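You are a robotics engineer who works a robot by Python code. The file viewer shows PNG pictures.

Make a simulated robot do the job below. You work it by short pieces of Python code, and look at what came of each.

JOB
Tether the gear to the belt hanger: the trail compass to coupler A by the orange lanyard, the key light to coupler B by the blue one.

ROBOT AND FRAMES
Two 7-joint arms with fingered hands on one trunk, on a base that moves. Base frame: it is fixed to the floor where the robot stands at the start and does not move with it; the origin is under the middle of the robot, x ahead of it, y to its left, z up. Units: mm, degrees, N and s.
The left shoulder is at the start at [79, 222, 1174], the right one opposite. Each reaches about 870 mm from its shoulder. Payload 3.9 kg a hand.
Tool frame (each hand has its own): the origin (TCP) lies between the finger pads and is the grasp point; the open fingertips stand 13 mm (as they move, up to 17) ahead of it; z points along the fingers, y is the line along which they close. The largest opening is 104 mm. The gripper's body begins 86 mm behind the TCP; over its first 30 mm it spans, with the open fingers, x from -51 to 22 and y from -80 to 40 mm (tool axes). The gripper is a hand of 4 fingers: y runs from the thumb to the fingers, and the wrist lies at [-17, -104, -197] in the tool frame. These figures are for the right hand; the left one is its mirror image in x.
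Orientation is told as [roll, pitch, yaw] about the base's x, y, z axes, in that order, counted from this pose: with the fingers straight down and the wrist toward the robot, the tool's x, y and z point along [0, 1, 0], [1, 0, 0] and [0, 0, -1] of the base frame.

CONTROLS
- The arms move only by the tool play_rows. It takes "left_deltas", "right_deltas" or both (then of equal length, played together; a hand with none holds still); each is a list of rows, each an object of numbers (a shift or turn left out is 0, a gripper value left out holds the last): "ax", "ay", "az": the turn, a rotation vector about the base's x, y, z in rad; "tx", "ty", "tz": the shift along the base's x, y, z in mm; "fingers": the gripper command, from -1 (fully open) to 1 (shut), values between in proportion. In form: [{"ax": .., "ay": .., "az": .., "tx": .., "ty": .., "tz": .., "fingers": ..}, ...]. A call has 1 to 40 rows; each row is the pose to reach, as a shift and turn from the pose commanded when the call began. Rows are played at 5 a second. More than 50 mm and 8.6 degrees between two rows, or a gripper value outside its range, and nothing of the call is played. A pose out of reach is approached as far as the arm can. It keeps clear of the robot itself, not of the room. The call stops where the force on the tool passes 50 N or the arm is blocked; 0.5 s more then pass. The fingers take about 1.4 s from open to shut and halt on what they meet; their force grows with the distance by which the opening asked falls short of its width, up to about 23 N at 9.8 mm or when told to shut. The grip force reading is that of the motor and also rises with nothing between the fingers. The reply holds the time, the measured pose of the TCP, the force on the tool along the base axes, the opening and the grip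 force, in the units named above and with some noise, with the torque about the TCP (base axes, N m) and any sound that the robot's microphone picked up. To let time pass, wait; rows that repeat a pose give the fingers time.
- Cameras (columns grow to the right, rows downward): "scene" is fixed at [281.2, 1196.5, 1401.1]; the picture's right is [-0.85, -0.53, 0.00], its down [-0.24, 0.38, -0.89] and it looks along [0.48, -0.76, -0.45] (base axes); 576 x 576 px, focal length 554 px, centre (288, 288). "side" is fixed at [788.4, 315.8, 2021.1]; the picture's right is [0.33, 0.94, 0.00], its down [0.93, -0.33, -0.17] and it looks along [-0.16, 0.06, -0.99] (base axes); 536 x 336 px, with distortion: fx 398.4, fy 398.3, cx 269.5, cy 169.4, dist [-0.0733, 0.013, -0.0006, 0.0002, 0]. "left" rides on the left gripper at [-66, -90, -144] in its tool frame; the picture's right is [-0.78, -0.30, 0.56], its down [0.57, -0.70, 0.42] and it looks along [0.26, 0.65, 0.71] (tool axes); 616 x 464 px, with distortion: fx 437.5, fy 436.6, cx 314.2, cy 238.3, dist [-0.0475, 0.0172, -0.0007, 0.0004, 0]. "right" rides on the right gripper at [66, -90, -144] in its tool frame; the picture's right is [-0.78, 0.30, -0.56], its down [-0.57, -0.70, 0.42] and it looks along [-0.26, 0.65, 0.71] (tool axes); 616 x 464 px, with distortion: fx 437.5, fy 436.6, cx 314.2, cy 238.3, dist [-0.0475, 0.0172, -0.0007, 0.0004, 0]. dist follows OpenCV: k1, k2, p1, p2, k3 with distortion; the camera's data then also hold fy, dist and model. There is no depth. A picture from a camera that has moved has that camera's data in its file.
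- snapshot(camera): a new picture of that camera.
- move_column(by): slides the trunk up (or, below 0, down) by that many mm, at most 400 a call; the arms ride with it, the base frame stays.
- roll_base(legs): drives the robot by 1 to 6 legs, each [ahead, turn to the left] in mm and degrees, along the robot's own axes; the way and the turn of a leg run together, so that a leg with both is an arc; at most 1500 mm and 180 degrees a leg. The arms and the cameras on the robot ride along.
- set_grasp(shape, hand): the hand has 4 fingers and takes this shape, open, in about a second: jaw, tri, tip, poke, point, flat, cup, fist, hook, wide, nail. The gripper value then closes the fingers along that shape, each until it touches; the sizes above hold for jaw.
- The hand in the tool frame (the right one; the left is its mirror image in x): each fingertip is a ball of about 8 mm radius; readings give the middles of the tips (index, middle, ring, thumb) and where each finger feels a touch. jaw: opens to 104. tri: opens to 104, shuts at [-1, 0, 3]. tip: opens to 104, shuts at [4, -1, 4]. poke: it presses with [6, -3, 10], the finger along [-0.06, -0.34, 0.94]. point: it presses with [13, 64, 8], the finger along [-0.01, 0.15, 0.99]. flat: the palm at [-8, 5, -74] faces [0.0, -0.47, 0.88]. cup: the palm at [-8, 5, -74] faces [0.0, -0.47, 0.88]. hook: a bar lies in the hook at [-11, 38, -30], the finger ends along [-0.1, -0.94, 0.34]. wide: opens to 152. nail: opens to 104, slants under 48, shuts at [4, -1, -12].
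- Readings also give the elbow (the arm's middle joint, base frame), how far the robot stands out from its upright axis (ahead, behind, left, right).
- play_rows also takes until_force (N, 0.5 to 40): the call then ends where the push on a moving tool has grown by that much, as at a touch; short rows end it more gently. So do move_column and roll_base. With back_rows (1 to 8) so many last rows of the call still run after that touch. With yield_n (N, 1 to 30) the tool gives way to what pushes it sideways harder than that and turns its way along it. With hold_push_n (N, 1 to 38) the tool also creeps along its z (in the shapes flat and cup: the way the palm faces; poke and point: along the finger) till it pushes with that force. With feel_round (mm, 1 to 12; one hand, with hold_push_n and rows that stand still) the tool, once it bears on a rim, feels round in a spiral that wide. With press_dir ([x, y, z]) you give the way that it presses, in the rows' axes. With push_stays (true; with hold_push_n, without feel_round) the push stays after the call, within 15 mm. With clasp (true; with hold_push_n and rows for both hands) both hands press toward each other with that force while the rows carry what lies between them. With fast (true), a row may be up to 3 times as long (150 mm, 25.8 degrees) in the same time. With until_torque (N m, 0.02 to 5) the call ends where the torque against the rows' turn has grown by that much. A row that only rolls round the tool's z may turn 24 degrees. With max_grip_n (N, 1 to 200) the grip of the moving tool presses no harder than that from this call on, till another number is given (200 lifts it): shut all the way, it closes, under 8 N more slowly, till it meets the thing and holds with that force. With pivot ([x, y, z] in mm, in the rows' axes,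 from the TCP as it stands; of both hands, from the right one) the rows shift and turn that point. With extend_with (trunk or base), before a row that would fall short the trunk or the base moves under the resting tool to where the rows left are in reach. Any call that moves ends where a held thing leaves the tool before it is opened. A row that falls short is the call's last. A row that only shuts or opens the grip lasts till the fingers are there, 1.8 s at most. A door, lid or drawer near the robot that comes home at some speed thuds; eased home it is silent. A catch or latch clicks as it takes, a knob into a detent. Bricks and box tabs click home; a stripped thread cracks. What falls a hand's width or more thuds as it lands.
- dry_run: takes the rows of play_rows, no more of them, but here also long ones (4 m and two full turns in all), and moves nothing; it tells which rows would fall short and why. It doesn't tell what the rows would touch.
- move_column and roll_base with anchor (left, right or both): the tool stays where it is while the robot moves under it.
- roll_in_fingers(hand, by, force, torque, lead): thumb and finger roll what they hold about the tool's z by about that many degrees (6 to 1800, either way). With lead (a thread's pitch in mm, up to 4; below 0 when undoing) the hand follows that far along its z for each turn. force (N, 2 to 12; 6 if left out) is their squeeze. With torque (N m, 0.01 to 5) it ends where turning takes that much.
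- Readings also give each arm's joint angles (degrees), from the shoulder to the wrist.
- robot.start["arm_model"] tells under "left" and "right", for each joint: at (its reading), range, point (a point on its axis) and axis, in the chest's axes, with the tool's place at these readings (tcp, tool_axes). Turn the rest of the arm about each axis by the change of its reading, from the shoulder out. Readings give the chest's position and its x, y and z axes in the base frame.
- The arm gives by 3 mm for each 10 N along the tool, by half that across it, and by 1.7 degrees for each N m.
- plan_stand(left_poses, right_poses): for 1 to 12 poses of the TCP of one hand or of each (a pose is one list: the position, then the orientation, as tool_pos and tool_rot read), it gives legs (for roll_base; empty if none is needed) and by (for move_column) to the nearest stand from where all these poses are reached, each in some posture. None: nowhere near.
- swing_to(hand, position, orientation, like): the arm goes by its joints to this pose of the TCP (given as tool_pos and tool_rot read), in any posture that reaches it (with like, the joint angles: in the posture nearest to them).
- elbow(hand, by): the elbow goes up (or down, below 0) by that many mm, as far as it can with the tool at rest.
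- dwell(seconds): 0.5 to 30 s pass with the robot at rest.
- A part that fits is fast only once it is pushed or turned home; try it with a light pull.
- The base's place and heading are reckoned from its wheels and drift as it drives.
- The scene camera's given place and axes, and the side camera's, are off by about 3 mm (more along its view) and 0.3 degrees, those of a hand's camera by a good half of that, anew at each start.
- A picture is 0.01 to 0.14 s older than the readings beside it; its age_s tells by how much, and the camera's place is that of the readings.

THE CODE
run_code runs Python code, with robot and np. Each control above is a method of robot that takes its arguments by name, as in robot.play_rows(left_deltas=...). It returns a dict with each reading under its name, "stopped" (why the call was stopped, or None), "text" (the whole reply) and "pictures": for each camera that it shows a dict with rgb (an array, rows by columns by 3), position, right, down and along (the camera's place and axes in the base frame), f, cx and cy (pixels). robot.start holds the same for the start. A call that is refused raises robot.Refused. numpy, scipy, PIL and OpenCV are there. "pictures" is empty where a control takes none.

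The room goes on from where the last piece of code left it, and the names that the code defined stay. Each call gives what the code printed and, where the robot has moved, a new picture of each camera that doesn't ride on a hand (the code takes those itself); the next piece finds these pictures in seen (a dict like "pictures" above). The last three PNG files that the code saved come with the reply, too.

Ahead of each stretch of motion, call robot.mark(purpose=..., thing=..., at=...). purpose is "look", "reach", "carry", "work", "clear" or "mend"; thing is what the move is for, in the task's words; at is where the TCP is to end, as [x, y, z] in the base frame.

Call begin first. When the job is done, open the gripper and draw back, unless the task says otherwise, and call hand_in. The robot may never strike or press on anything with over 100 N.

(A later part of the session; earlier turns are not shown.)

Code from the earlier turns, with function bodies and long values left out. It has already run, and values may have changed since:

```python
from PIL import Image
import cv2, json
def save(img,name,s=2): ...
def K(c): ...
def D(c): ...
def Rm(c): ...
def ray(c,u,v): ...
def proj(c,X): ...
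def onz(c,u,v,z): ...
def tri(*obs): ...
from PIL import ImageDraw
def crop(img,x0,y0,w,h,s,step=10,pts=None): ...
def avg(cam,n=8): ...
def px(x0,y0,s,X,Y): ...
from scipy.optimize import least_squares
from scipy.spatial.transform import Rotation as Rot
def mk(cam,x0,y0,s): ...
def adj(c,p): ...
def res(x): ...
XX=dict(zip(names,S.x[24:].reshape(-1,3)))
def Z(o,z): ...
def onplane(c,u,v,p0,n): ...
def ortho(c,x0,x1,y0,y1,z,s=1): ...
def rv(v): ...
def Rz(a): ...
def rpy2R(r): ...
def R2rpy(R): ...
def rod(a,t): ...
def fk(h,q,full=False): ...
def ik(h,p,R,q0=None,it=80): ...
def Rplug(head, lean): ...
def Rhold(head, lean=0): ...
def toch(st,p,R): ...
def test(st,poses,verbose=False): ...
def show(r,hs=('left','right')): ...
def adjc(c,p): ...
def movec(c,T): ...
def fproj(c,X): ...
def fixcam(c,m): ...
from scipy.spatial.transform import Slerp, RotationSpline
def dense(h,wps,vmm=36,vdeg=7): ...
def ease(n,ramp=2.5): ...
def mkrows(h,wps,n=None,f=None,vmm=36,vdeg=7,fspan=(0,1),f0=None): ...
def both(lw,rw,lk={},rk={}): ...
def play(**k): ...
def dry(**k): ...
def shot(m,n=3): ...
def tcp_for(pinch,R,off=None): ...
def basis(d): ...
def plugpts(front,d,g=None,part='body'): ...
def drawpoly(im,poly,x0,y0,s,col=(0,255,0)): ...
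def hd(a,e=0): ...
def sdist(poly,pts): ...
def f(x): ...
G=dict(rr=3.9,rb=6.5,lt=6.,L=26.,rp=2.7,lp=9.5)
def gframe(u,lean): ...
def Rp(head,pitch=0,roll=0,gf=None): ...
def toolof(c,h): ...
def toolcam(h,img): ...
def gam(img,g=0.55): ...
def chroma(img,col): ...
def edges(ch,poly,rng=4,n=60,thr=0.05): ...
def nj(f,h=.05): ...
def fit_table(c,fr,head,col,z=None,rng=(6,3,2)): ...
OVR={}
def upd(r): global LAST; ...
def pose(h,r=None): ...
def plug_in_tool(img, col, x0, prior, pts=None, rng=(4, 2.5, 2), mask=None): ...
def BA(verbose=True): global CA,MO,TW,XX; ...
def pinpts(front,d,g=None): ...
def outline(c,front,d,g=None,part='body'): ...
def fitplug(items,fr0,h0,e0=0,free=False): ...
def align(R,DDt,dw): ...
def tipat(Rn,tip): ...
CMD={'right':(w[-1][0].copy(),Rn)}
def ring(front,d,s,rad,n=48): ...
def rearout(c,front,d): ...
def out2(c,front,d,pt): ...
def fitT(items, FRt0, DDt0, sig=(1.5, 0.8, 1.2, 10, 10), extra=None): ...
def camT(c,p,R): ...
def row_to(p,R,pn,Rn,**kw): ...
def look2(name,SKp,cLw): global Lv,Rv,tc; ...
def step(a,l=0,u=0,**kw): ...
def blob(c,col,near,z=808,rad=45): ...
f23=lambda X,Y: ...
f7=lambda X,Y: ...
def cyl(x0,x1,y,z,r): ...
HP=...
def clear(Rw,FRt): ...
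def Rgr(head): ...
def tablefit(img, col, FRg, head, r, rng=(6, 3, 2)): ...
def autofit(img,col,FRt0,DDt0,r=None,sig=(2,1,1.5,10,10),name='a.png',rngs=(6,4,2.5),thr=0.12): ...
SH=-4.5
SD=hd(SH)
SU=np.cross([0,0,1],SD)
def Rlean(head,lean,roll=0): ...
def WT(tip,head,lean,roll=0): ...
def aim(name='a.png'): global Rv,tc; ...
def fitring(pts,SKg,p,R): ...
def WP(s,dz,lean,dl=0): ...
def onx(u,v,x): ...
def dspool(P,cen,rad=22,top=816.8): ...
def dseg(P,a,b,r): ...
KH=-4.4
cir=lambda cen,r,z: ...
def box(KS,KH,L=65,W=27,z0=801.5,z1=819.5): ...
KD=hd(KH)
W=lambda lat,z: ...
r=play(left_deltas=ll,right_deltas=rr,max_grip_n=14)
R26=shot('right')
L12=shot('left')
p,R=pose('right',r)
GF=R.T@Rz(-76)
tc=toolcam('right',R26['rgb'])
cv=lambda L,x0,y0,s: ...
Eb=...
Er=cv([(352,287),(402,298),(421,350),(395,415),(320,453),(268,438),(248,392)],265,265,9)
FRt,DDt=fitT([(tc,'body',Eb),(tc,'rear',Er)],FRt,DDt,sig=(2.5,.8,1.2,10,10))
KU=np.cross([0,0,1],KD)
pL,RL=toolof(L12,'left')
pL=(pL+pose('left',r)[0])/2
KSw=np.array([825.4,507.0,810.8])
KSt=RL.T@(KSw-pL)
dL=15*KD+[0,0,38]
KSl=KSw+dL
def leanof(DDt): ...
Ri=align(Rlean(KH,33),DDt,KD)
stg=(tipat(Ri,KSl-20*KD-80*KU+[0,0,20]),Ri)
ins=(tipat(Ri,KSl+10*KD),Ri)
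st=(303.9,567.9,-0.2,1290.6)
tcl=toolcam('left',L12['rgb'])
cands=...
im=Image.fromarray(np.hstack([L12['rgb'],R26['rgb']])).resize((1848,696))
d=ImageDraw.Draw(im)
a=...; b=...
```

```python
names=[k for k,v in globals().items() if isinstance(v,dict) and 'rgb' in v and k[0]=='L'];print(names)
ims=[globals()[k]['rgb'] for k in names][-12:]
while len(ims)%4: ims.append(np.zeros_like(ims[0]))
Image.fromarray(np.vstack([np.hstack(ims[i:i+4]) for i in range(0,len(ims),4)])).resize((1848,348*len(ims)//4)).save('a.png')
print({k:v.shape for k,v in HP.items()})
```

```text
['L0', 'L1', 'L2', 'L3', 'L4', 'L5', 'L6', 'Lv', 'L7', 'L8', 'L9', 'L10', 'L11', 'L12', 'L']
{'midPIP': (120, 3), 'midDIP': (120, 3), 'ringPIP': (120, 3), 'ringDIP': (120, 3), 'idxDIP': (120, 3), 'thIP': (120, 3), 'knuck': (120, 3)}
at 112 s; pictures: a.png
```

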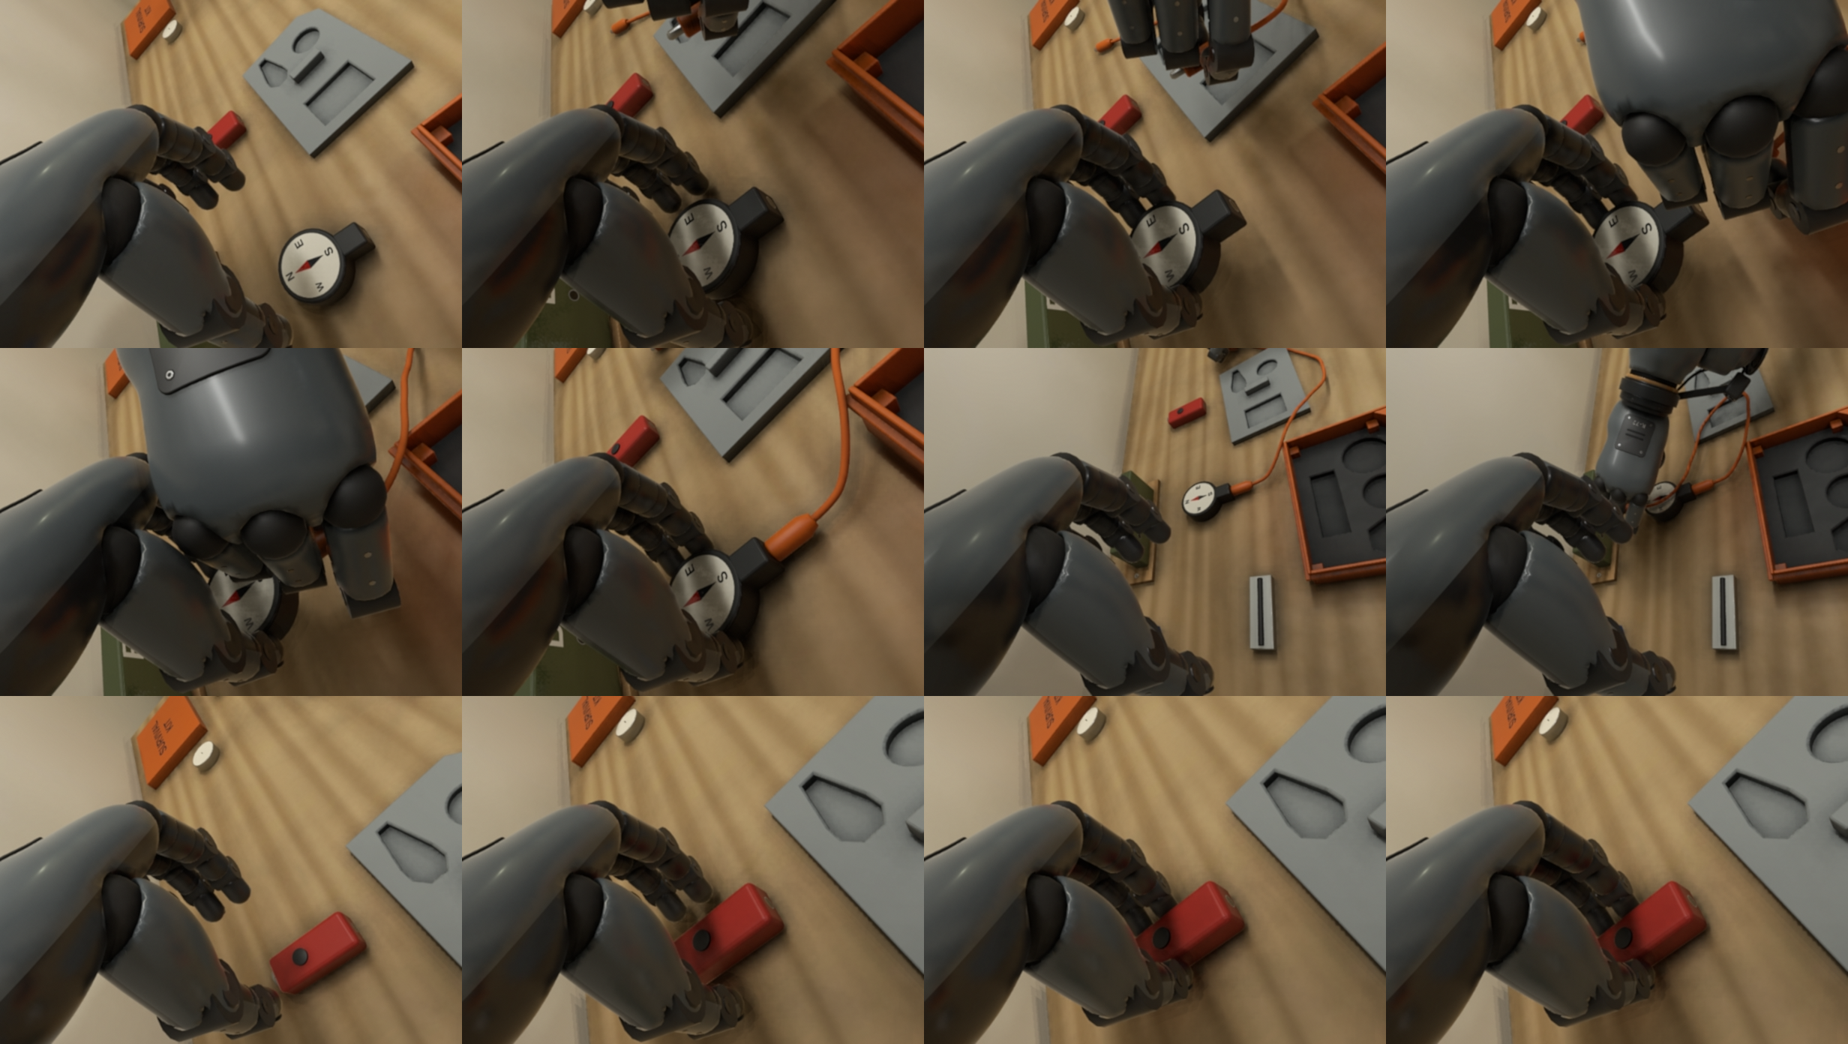

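```python
stg=(tipat(Ri,KSl-18*KD-78*KU+[0,0,39]),Ri)
p,R=pose('right',r);p=(p+toolof(R26,'right')[0])/2;OVR['right']=(p,R)
sl=Slerp([0,1],Rot.from_matrix([R,Ri]))
wr=[(np.array([627,278,872.]),sl(.14).as_matrix()),(np.array([645,350,905.]),sl(.45).as_matrix()),(np.array([710,410,908.]),sl(.78).as_matrix()),stg]
OVR['left']=(pL,RL)
rr=mkrows('right',wr,vmm=30,vdeg=6);n=len(rr)
l2=mkrows('left',[(pL+[0,0,14],RL),(pL+dL,RL)],n=8)
ll=[dict(tz=0)]*(n-8)+l2
print(n,stg[0])
print(robot.dry_run(left_deltas=ll,right_deltas=rr)['text'][:400])
robot.mark(purpose='carry',thing='blue lanyard plug to the key light',at=[float(v) for v in stg[0]])
r=play(left_deltas=ll,right_deltas=rr);CMD['right']=stg;CMD['left']=(pL+dL,RL)
R27=shot('right');L13=shot('left')
save(np.hstack([L13['rgb'],R27['rgb']]),'b.png',1.5)
print(toolof(R27,'right')[0],toolof(L13,'left')[0],CMD['left'][0])
```

```text
15 [801.1 432.5 882.9]
every row is in reach
left fingertips at the last pose, as now bent (base frame): [[873.0, 484.0, 851.0], [893.0, 481.0, 853.0], [913.0, 487.0, 860.0], [885.0, 522.0, 854.0]]
right fingertips at the last pose, as now bent (base frame): [[790.0, 444.0, 890.0], [778.0, 427.0, 936.0], [789.0, 419.0, 951.0], [791.0, 419.0, 892.0]]
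t 115.2 stopped None base [303.9, 567.9, -0.2] chest [306.8, 569.5, 1291.6]
left [882.9, 502.4, 856.8] [6.9, 0.1, -94.4] F [0.7, -0.3, -0.4] M [-0.02, -0.01, 0.04] gap 23.8 g 14.0 
   tips [[-9.3, 20.6, 3.0], [11.2, 20.6, 4.3], [30.7, 13.7, 0.1], [-0.7, -19.0, 2.0]] q [41.5, 12.7, -44.9, 71.4, 63.1, -62.9, -55.3]
right [801.1, 433.6, 882.5] [-31.8, -9.5, 77.0] F [0.3, 0.4, -1.0] M [0.0, 0.0, 0.02] gap 6.9 g 5.9 
   tips [[7.6, 9.2, -12.2], [-10.8, -2.1, -57.3], [-29.9, -3.5, -63.7], [0.3, -13.8, -13.1]] q [21.4, 68.7, -67.9, 113.5, -9.9, -10.3, 25.3]
  >> left_touch: [[-8.8, 16.1, 3.6], [10.6, 15.7, 4.2], -, [0.9, -12.8, 2.8]] | right_touch: [[4.7, 3.8, -8.2], -, -, [2.1, -7.7, -9.8]] | left joints allow a turn about the tool's z of: [40.0, -80.0] | right joints allow a turn about the tool's z of: [70.0, -280.0]
[801.1 434.9 883. ] [883.4 501.6 857.3] [883.  502.2 856.6]
at 115 s; pictures: scene, side, b.png
```

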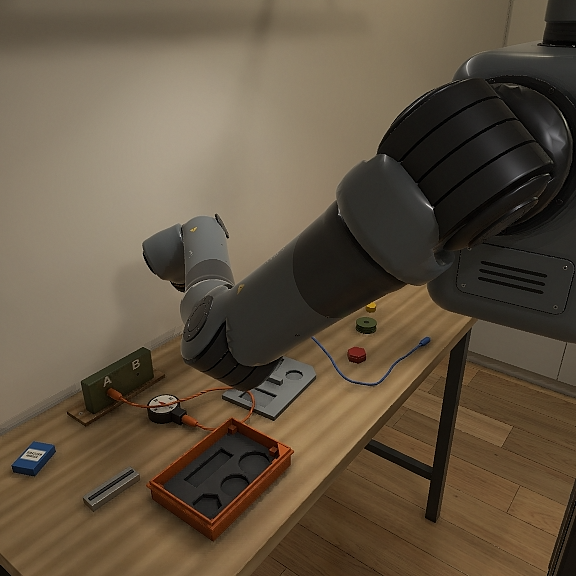

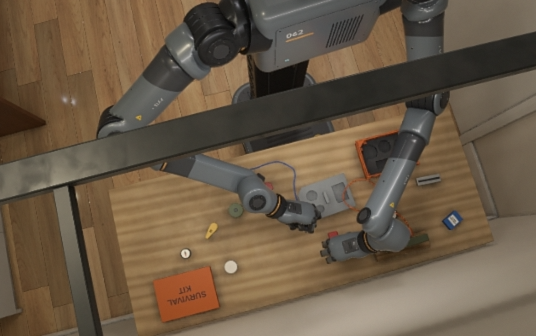

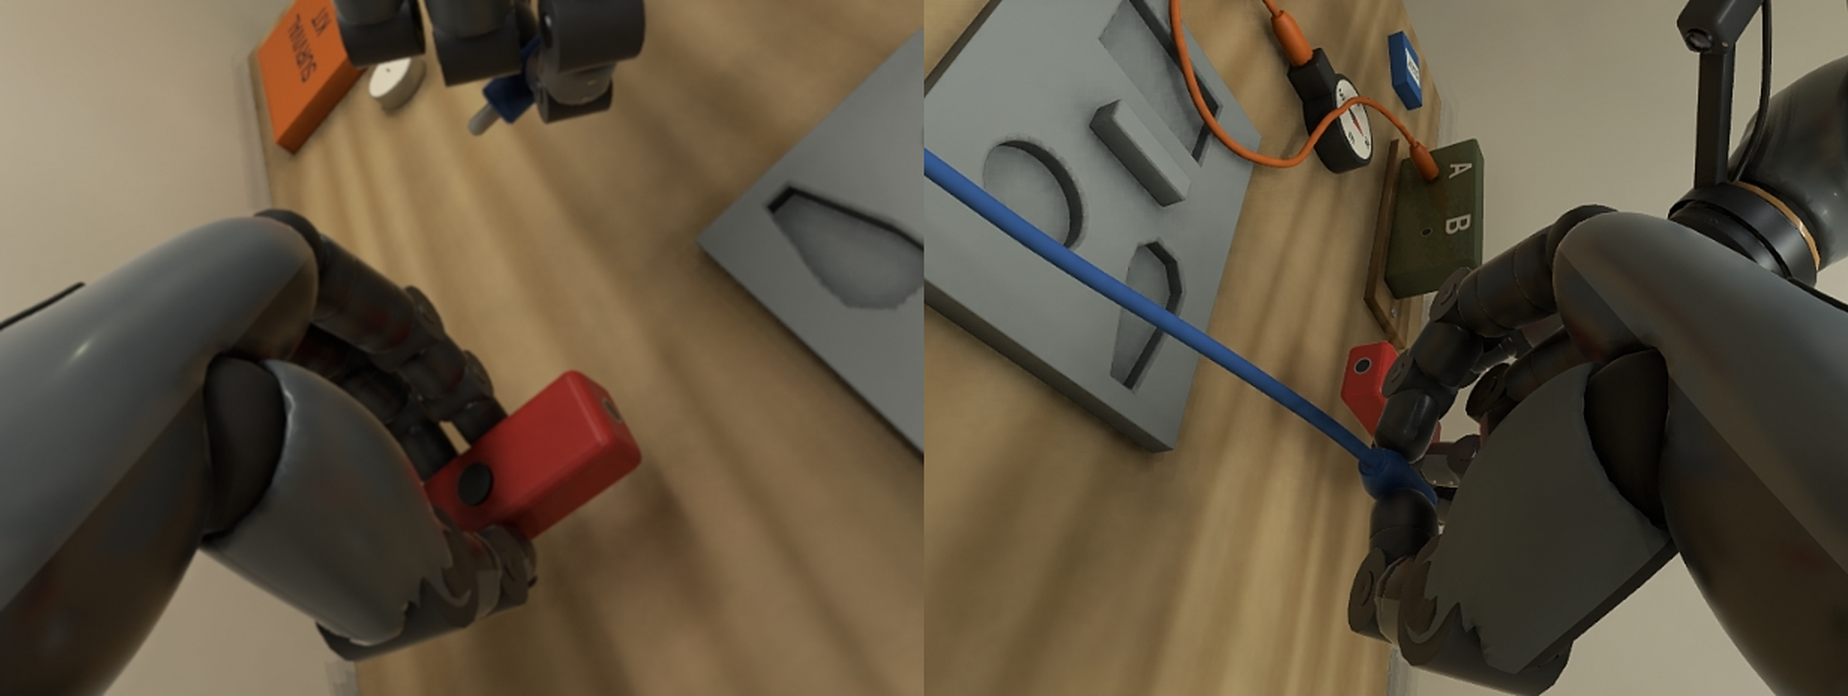

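```python
R27b=shot('right',6);L13b=shot('left',6)
PRs=[toolof(x,'right') for x in(R27,R27b)]+[pose('right',r)];PLs=[toolof(x,'left') for x in(L13,L13b)]+[pose('left',r)]
for i in range(6):
    s_=robot.snapshot(camera='right');PRs.append(pose('right',s_));PLs.append(pose('left',s_))
mp=lambda Ps:(np.mean([q[0] for q in Ps],0),Rot.from_matrix([q[1] for q in Ps]).mean().as_matrix())
pR,RR=mp(PRs);pL2,RL2=mp(PLs);print(pR,R2rpy(RR),pL2,R2rpy(RL2),np.std([q[0] for q in PRs],0))
tc=toolcam('right',R27b['rgb']);tcl=toolcam('left',L13b['rgb'])
def camin(c,p,R):
    c=dict(c);c['position']=p+R@c['position']
    for k in['right','down','along']: c[k]=R@c[k]
    return c
def caminv(c,p,R): return camin(c,-R.T@p,R.T)
cLw=camin(tcl,pL2,RL2);cRw=camin(tc,pR,RR);cLt=caminv(cLw,pR,RR)
Ks=pL2+RL2@KSt
a=crop(gam(L13b['rgb'],.5),300,20,80,80,12)
for pt in['body','pin']: drawpoly(a,out2(cLt,FRt,DDt,pt),300,20,12,(0,255,255))
a.save('a.png')
b=crop(gam(R27b['rgb'],.55),265,220,90,130,10,pts=fproj(cRw,[Ks]));b.save('b.png')
crop(gam(L13b['rgb'],.55),370,240,64,80,12,pts=fproj(cLw,[Ks])).save('c.png')
```

```text
Traceback (most recent call last):
  File "code86", line 4, in <module>
    s_=robot.snapshot(camera='right');PRs.append(pose('right',s_));PLs.append(pose('left',s_))
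                                                 ~~~~^^^^^^^^^^^^
  File "code24", line 9, in pose
    r=r or LAST; return np.array(r[h+'_tool_pos'],float),rpy2R(r[h+'_tool_rot'])
                                 ~^^^^^^^^^^^^^^^
KeyError: 'right_tool_pos'
at 115 s; pictures: none, as the robot has not moved
```

```python
PRs=[toolof(x,'right') for x in(R27,R27b)]+[pose('right',r)];PLs=[toolof(x,'left') for x in(L13,L13b)]+[pose('left',r)]
print([q[0] for q in PRs],[q[0] for q in PLs])
mp=lambda Ps:(np.mean([q[0] for q in Ps],0),Rot.from_matrix([q[1] for q in Ps]).mean().as_matrix())
pR,RR=mp(PRs+[CMD['right']]);pL2,RL2=mp(PLs+[CMD['left']]);print(pR,R2rpy(RR),pL2,R2rpy(RL2))
tc=toolcam('right',R27b['rgb']);tcl=toolcam('left',L13b['rgb'])
def camin(c,p,R):
    c=dict(c);c['position']=p+R@c['position']
    for k in['right','down','along']: c[k]=R@c[k]
    return c
def caminv(c,p,R): return camin(c,-R.T@p,R.T)
cLw=camin(tcl,pL2,RL2);cRw=camin(tc,pR,RR);cLt=caminv(cLw,pR,RR)
Ks=pL2+RL2@KSt
a=crop(gam(L13b['rgb'],.5),300,20,80,80,12)
for pt in['body','pin']: drawpoly(a,out2(cLt,FRt,DDt,pt),300,20,12,(0,255,255))
a.save('a.png')
b=crop(gam(R27b['rgb'],.55),265,220,90,130,10,pts=fproj(cRw,[Ks]));b.save('b.png')
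crop(gam(L13b['rgb'],.55),370,240,64,80,12,pts=fproj(cLw,[Ks])).save('c.png')
```

```text
[array([801.1, 434.9, 883. ]), array([801.1, 434.9, 883. ]), array([801.1, 433.6, 882.5])] [array([883.4, 501.6, 857.3]), array([883.4, 501.6, 857.3]), array([882.9, 502.4, 856.8])]
[801.1 434.  882.9] [-32.   -9.5  77.1] [883.2 501.9 857. ] [  7.   -0.  -94.4]
at 115 s; pictures: a.png, b.png, c.png
```

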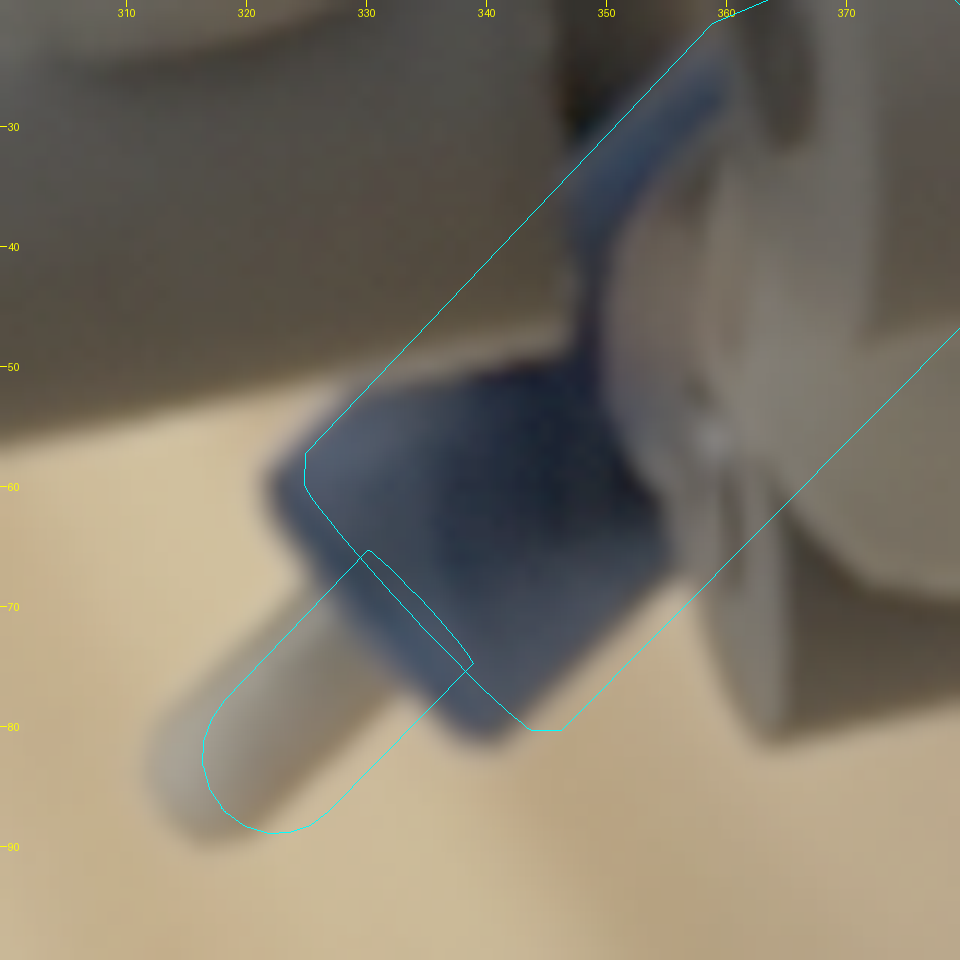

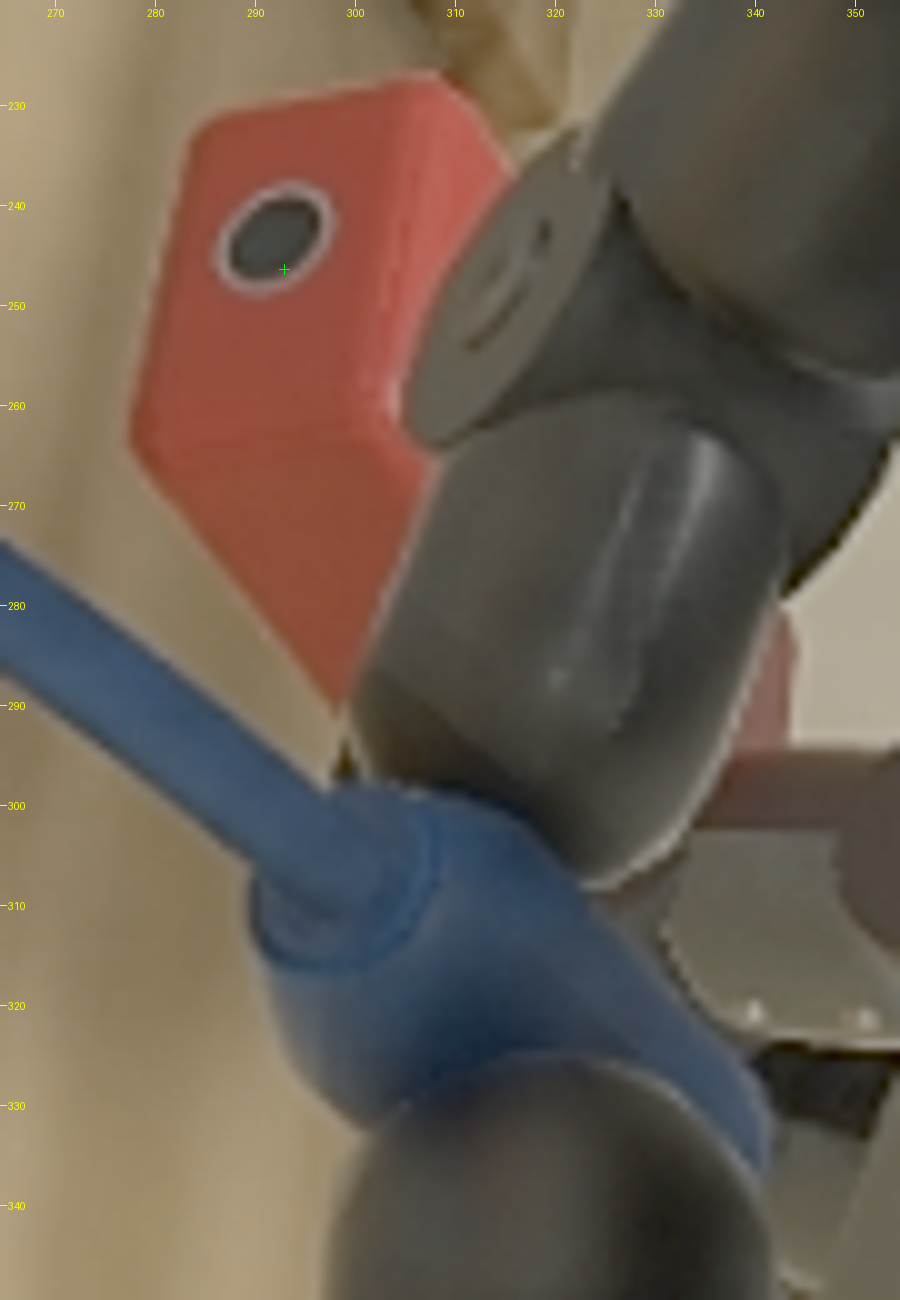

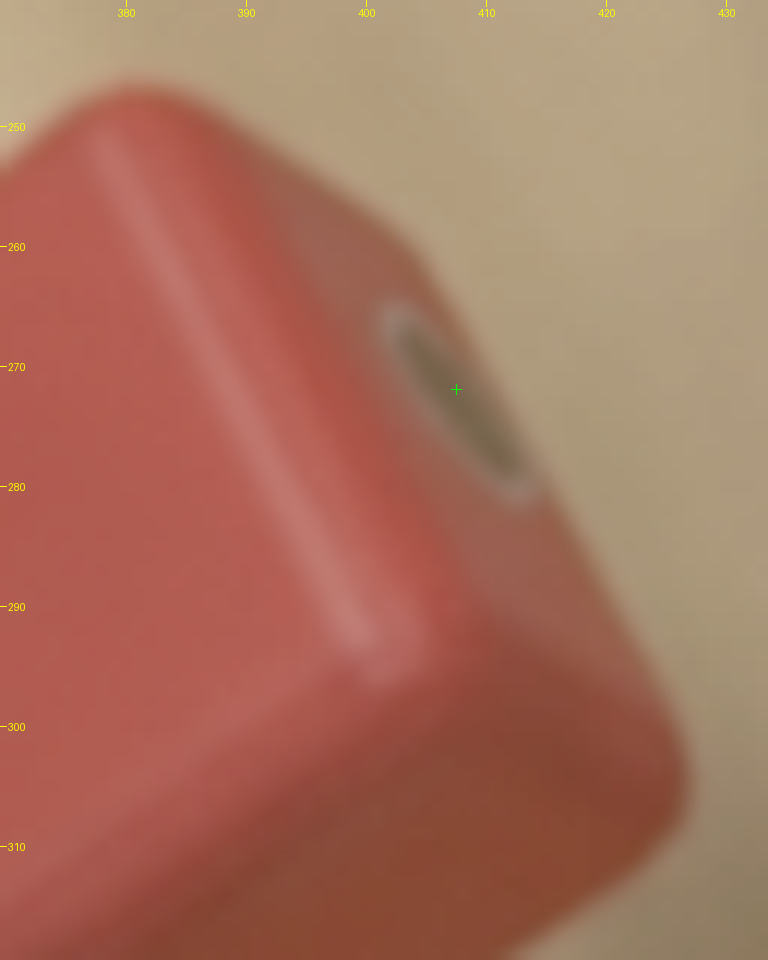

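```python
Lp=cv([(300,588),(240,648),(180,707),(148,755),(150,810),(205,852),(270,828),(330,768),(385,712)],300,20,12)
Lb=cv([(335,390),(290,435),(262,478),(280,545),(440,722),(487,750),(540,718),(600,655),(665,592),(565,165),(620,105)],300,20,12)
Eb=cv([(590,905),(650,973),(720,1052),(762,1095),(773,1140),(500,808),(450,793),(250,920),(258,980),(280,1045),(320,1095),(360,1128)],265,220,10)
Er=cv([(370,780),(425,800),(440,855),(400,935),(330,972),(272,955),(250,905)],265,220,10)
sR=cv([(274,239)],265,220,10)[0];sL=cv([(458,403)],370,240,12)[0]
def joint(FRt0,DDt0,Ks0,Lp,Lb,Eb,Er,sR,sL,cLw,pR,RR):
    C0=FRt0-13*DDt0;l=GF.T@DDt0;a0=np.degrees([np.arctan2(l[1],l[0]),np.arcsin(l[2])]);cRw=camin(tc,pR,RR)
    def un(x):
        d=GF@hd(a0[0]+x[3],a0[1]+x[4]);fr=C0+GF@x[:3]+13*d
        c=dict(cLw);c['position']=cLw['position']+x[8:11];return fr,d,Ks0+x[5:8],c
    def f(x):
        fr,d,K,c=un(x);ct=caminv(c,pR,RR)
        return np.concatenate([sdist(out2(ct,fr,d,'pin'),Lp)/.7,sdist(out2(ct,fr,d,'body'),Lb)/.7,sdist(out2(tc,fr,d,'body'),Eb)/.8,sdist(out2(tc,fr,d,'rear'),Er)/.8,(fproj(cRw,[K])[0]-sR)/.4,(fproj(c,[K])[0]-sL)/.4,x[:5]/[2,1,1.2,10,10],x[5:8]/5,x[8:]/1.3])
    S=least_squares(f,np.zeros(11),jac=nj(f),loss='soft_l1');print('x',S.x,'max',np.abs(S.fun).max().round(1));return un(S.x)
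FRt,DDt,SKk,cLf=joint(FRt,DDt,Ks,Lp,Lb,Eb,Er,sR,sL,cLw,pR,RR)
dw=RR@DDt;print('plug heading,pitch',np.degrees([np.arctan2(dw[1],dw[0]),np.arcsin(dw[2])]),'socket',SKk,'lean',leanof(DDt))
t=pR+RR@(FRt+G['lp']*DDt)-SKk;print('tip rel',t@KD,t@KU,t[2])
for t in np.array(r['right_fingertips'])[[0,3]]: q=t-FRt;print('tip along',q@DDt,GF.T@(q-DDt*(q@DDt)))
ct=caminv(cLf,pR,RR)
a=crop(gam(L13b['rgb'],.5),300,20,80,80,12,pts=np.r_[Lp,Lb])
for pt in['body','pin']: drawpoly(a,out2(ct,FRt,DDt,pt),300,20,12,(0,255,255))
a.save('a.png')
def box2(K,head,pitch=0,L=65,W=27,H=18,zc=9.1):
    d=hd(head,pitch);u=np.cross([0,0,1],hd(head));w=np.cross(d,u)
    return [np.array([K+a*d+b*u+z*w for a,b in[(0,-W/2),(0,W/2),(L,W/2),(L,-W/2),(0,-W/2)]]) for z in(-zc,H-zc)]
b=crop(gam(R27b['rgb'],.55),265,220,90,130,8,pts=np.r_[Eb,Er])
for pt in['body','pin','rear']: drawpoly(b,out2(tc,FRt,DDt,pt),265,220,8,(0,255,255))
for q,co in zip(box2(SKk,KH),[(255,255,0),(0,255,0)]): drawpoly(b,fproj(cRw,q),265,220,8,co)
b.save('b.png')
b=crop(gam(L13b['rgb'],.55),275,235,165,165,6)
for q,co in zip(box2(SKk,KH),[(255,255,0),(0,255,0)]): drawpoly(b,fproj(cLf,q),275,235,6,co)
b.save('c.png')
```

```text
x [ 0.2 -0.2 -0.5  0.7  2.4 -1.5  1.3 -0.2 -1.6  0.5 -0.7] max 1.3
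plug heading,pitch [-3.8  2.4] socket [839.  506.8 849. ] lean 31.090505729884374
tip rel -16.496665115061848 -77.35270641184773 39.22363280584443
tip along -17.201989212173178 [-0.2 12.1  3. ]
tip along -15.259025815918752 [ -0.2 -11.9   4.8]
at 115 s; pictures: a.png, b.png, c.png
```

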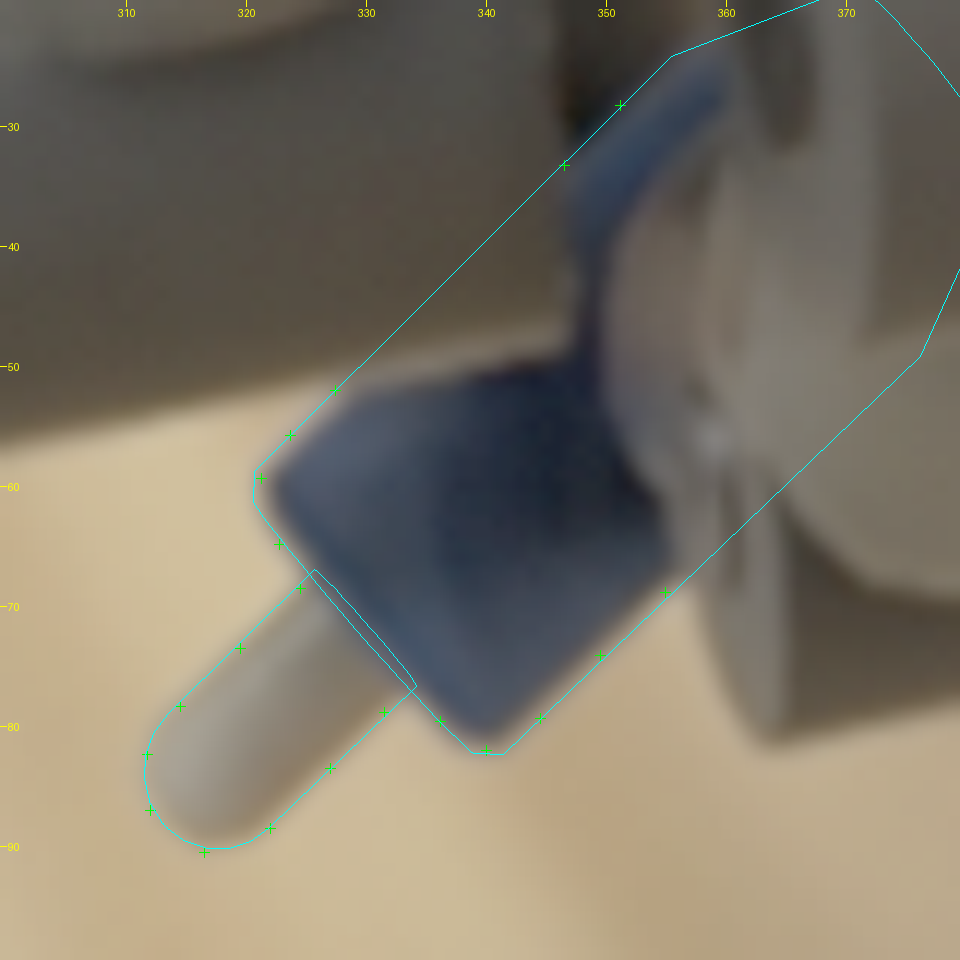

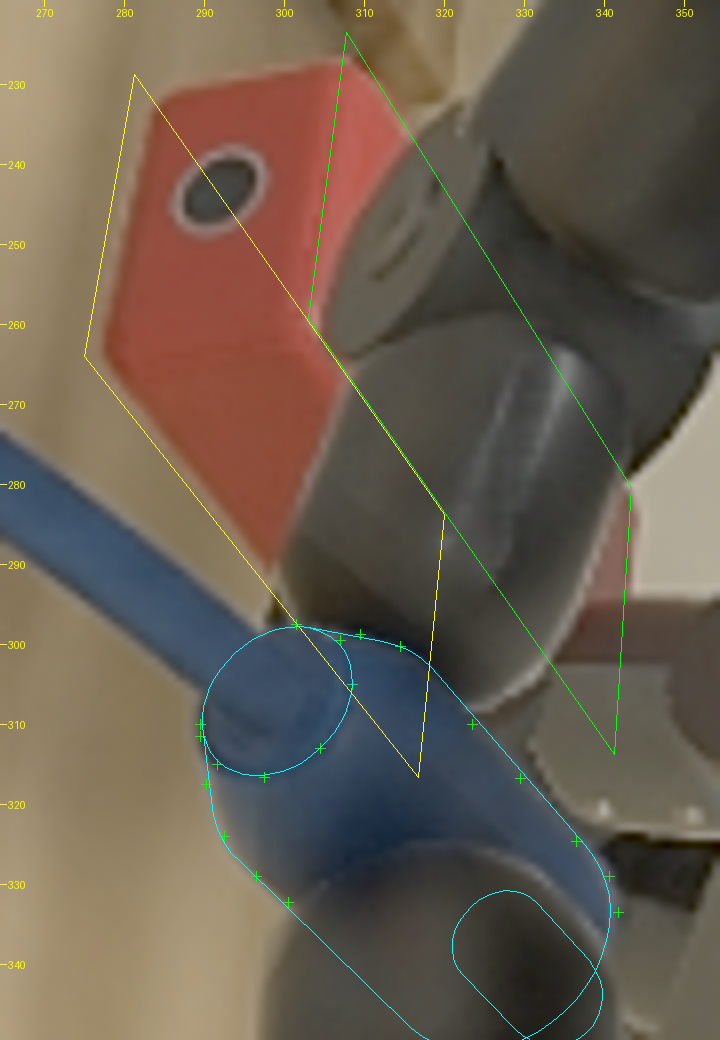

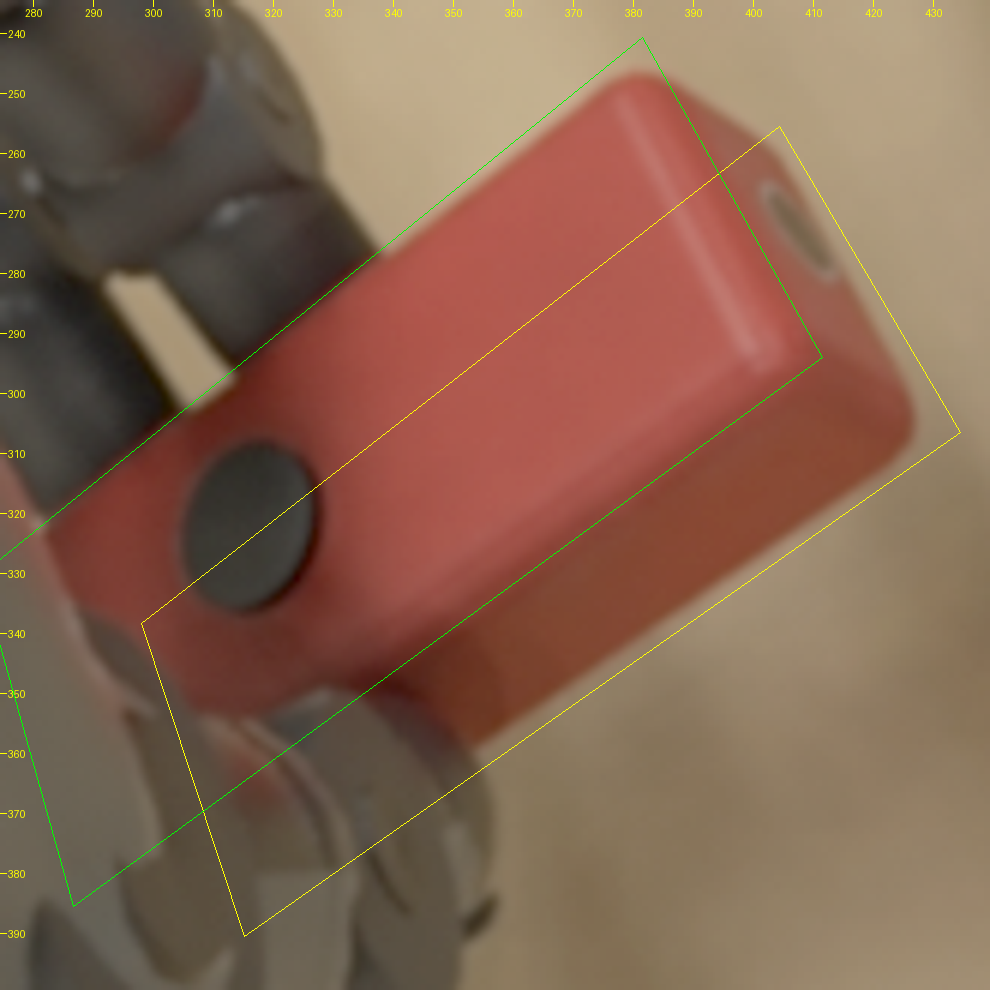

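```python
SKB0=XX['B'].copy();SDB,SUB,SHB=SD.copy(),SU.copy(),SH
SK=SKk.copy();SD=KD.copy();SU=KU.copy();SH=KH
Ri=align(RR,DDt,hd(KH,-0.7));print(R2rpy(Ri))
OVR['right']=(pR,RR)
T_=lambda b,rt,u:(tipat(Ri,SK-b*KD-rt*KU+[0,0,u]),Ri)
wp=[T_(16,40,14),T_(11,11,2),T_(5,0,0)]
rr=mkrows('right',wp,vmm=18)
robot.mark(purpose='carry',thing='blue lanyard plug to the key light',at=[float(v) for v in wp[-1][0]])
r=play(right_deltas=rr);CMD['right']=wp[-1]
R28=shot('right',5);L14=shot('left')
save(np.hstack([L14['rgb'],R28['rgb']]),'c.png',1.5)
pR,RR=mp([toolof(R28,'right'),pose('right',r),CMD['right']]);print(toolof(R28,'right')[0],CMD['right'][0],toolof(L14,'left')[0])
tc=toolcam('right',R28['rgb']);cRw=camin(tc,pR,RR)
b=crop(gam(R28['rgb'],.5),275,280,100,120,9,pts=fproj(cRw,[SK]));b.save('b.png')
for pt in['body','pin','rear']: drawpoly(b,out2(tc,FRt,DDt,pt),275,280,9,(0,255,255))
for q,co in zip(box2(SK,KH),[(255,255,0),(0,255,0)]): drawpoly(b,fproj(cRw,q),275,280,9,co)
b.save('a.png')
```

```text
[-28.9  -9.   75.9]
t 117.0 stopped None base [303.9, 567.9, -0.2] chest [308.2, 570.3, 1291.4]
right [817.3, 510.1, 842.9] [-29.2, -9.3, 76.1] F [0.0, 0.0, 0.1] M [-0.02, 0.02, 0.01] gap 6.9 g 6.6 
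   tips [[7.6, 9.2, -12.2], [-10.9, -2.3, -57.7], [-29.6, -4.1, -65.1], [0.3, -13.8, -13.1]] q [30.5, 54.0, -76.7, 103.9, -8.9, -16.9, 27.7]
  >> left_touch: [[-9.5, 15.4, 4.0], [10.5, 14.8, 3.7], -, [-0.3, -12.9, 2.7]] | right_touch: [[5.3, 3.0, -8.2], -, -, [3.6, -9.2, -10.4]] | right joints allow a turn about the tool's z of: [70.0, -90.0]
[818.7 511.2 843.6] [818.3 510.4 844.5] [883.8 501.6 856.9]
at 117 s; pictures: scene, side, c.png, b.png, a.png
```

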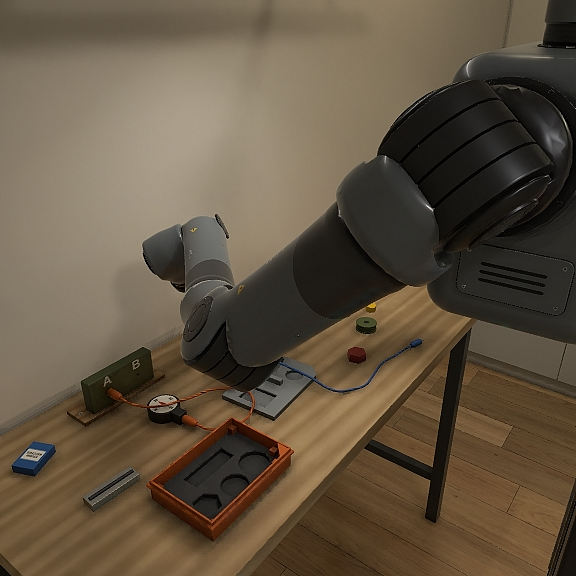

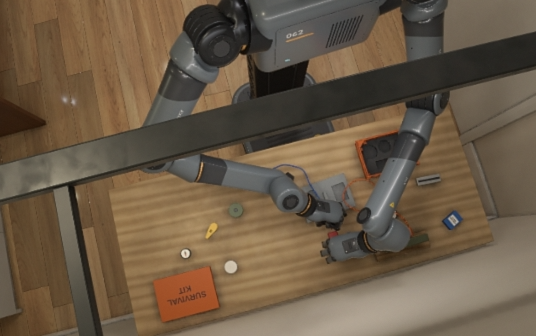

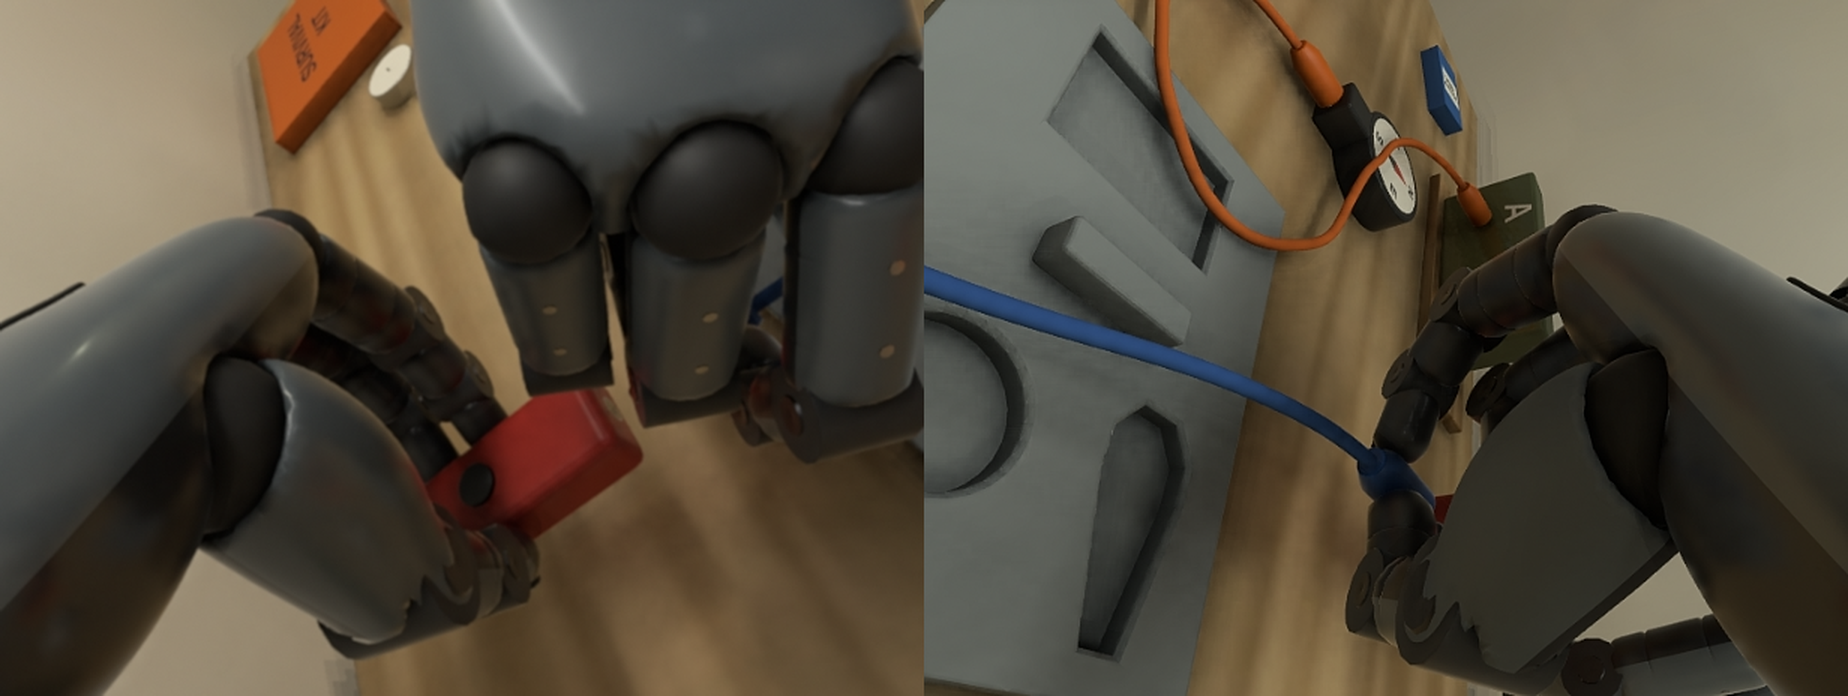

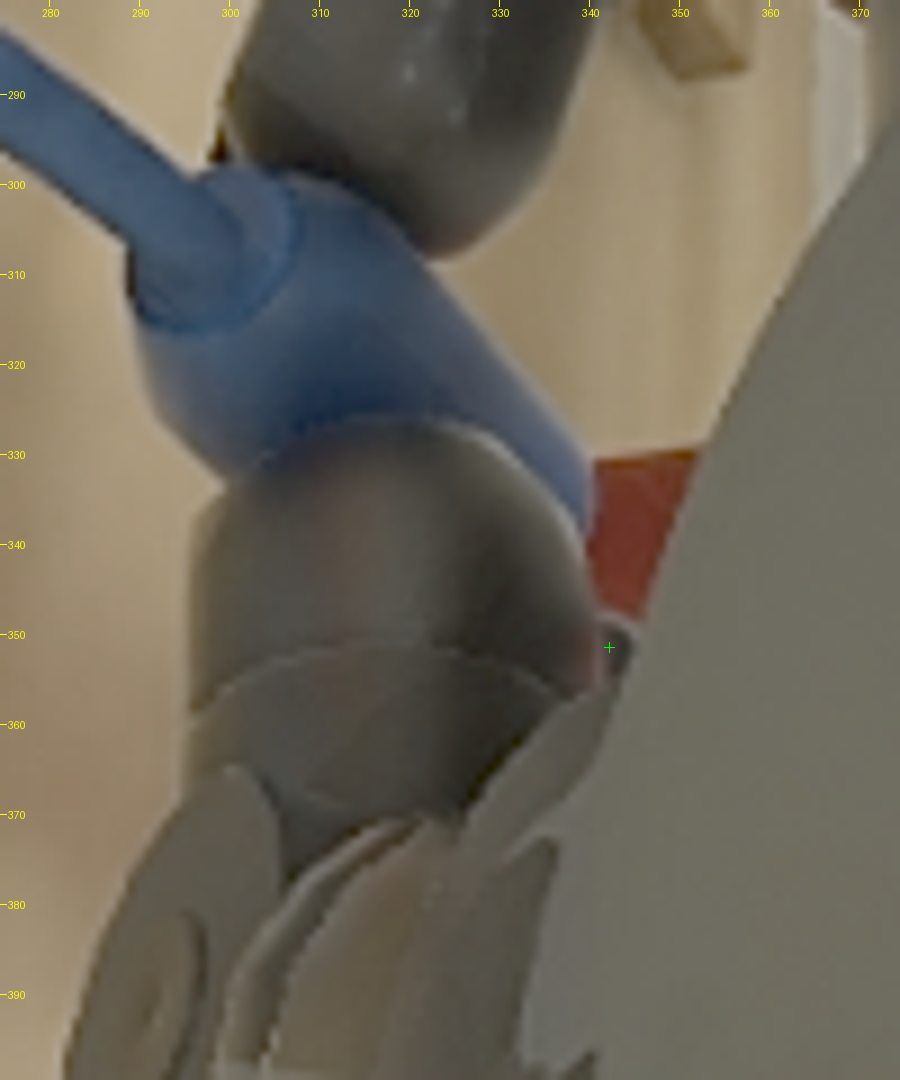

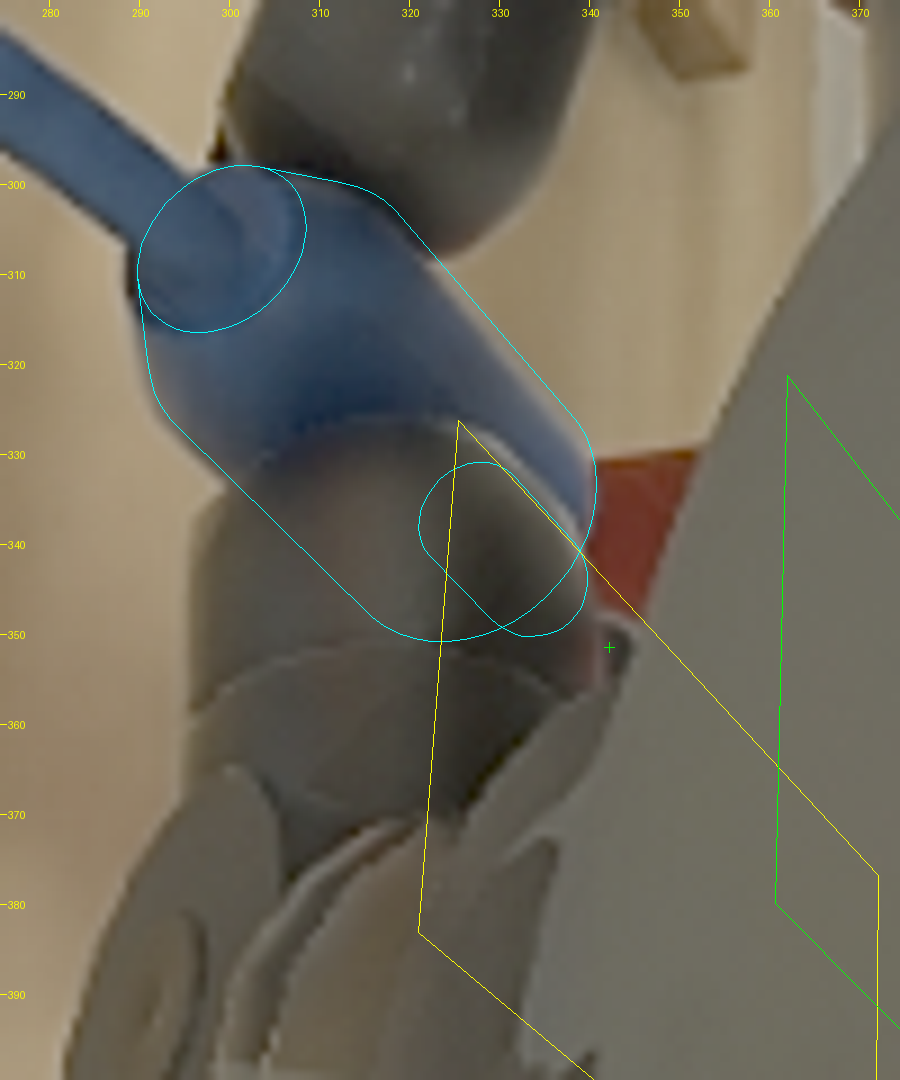

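```python
R28b=shot('right',10)
def rbox(K,head,rad,W=27,H=18,L=65,pitch=0):
    d=hd(head,pitch);u=np.cross([0,0,1],hd(head));w=np.cross(d,u)
    sph=np.random.default_rng(0).normal(size=(300,3));sph/=np.linalg.norm(sph,axis=1)[:,None]
    return np.concatenate([K+a*d+b*u+z*w+rad*sph for a in(rad,L-rad) for b in(-W/2+rad,W/2-rad) for z in(-H/2+rad,H/2-rad)])
hull=lambda c,P:cv2.convexHull(fproj(c,P).astype('f4'))[:,0]
c27=camin(tc,*mp(PRs+[stg]))
a=crop(gam(R27b['rgb'],.55),272,222,50,55,18)
drawpoly(a,hull(c27,rbox(SK,KH,2.5)),272,222,18,(0,255,255));drawpoly(a,fproj(c27,ring(SK,SD,0,3.6)),272,222,18,(255,255,0));drawpoly(a,fproj(c27,ring(SK,SD,0,2.9)),272,222,18,(255,255,0));a.save('a.png')
b=crop(gam(R28b['rgb'],.45),322,320,44,46,22,step=5);b.save('b.png')
drawpoly(b,hull(cRw,rbox(SK,KH,2.5)),322,320,22,(0,255,255));drawpoly(b,fproj(cRw,ring(SK,SD,0,3.6)),322,320,22,(255,255,0));drawpoly(b,fproj(cRw,ring(SK,SD,0,2.9)),322,320,22,(255,255,0));b.save('c.png')
print(fproj(cRw,[SK,SK+SU,SK+[0,0,1],SK+SD]))
```

```text
[[342.2 351.5]
 [342.3 349.3]
 [344.3 351.2]
 [343.1 352.4]]
at 117 s; pictures: a.png, b.png, c.png
```

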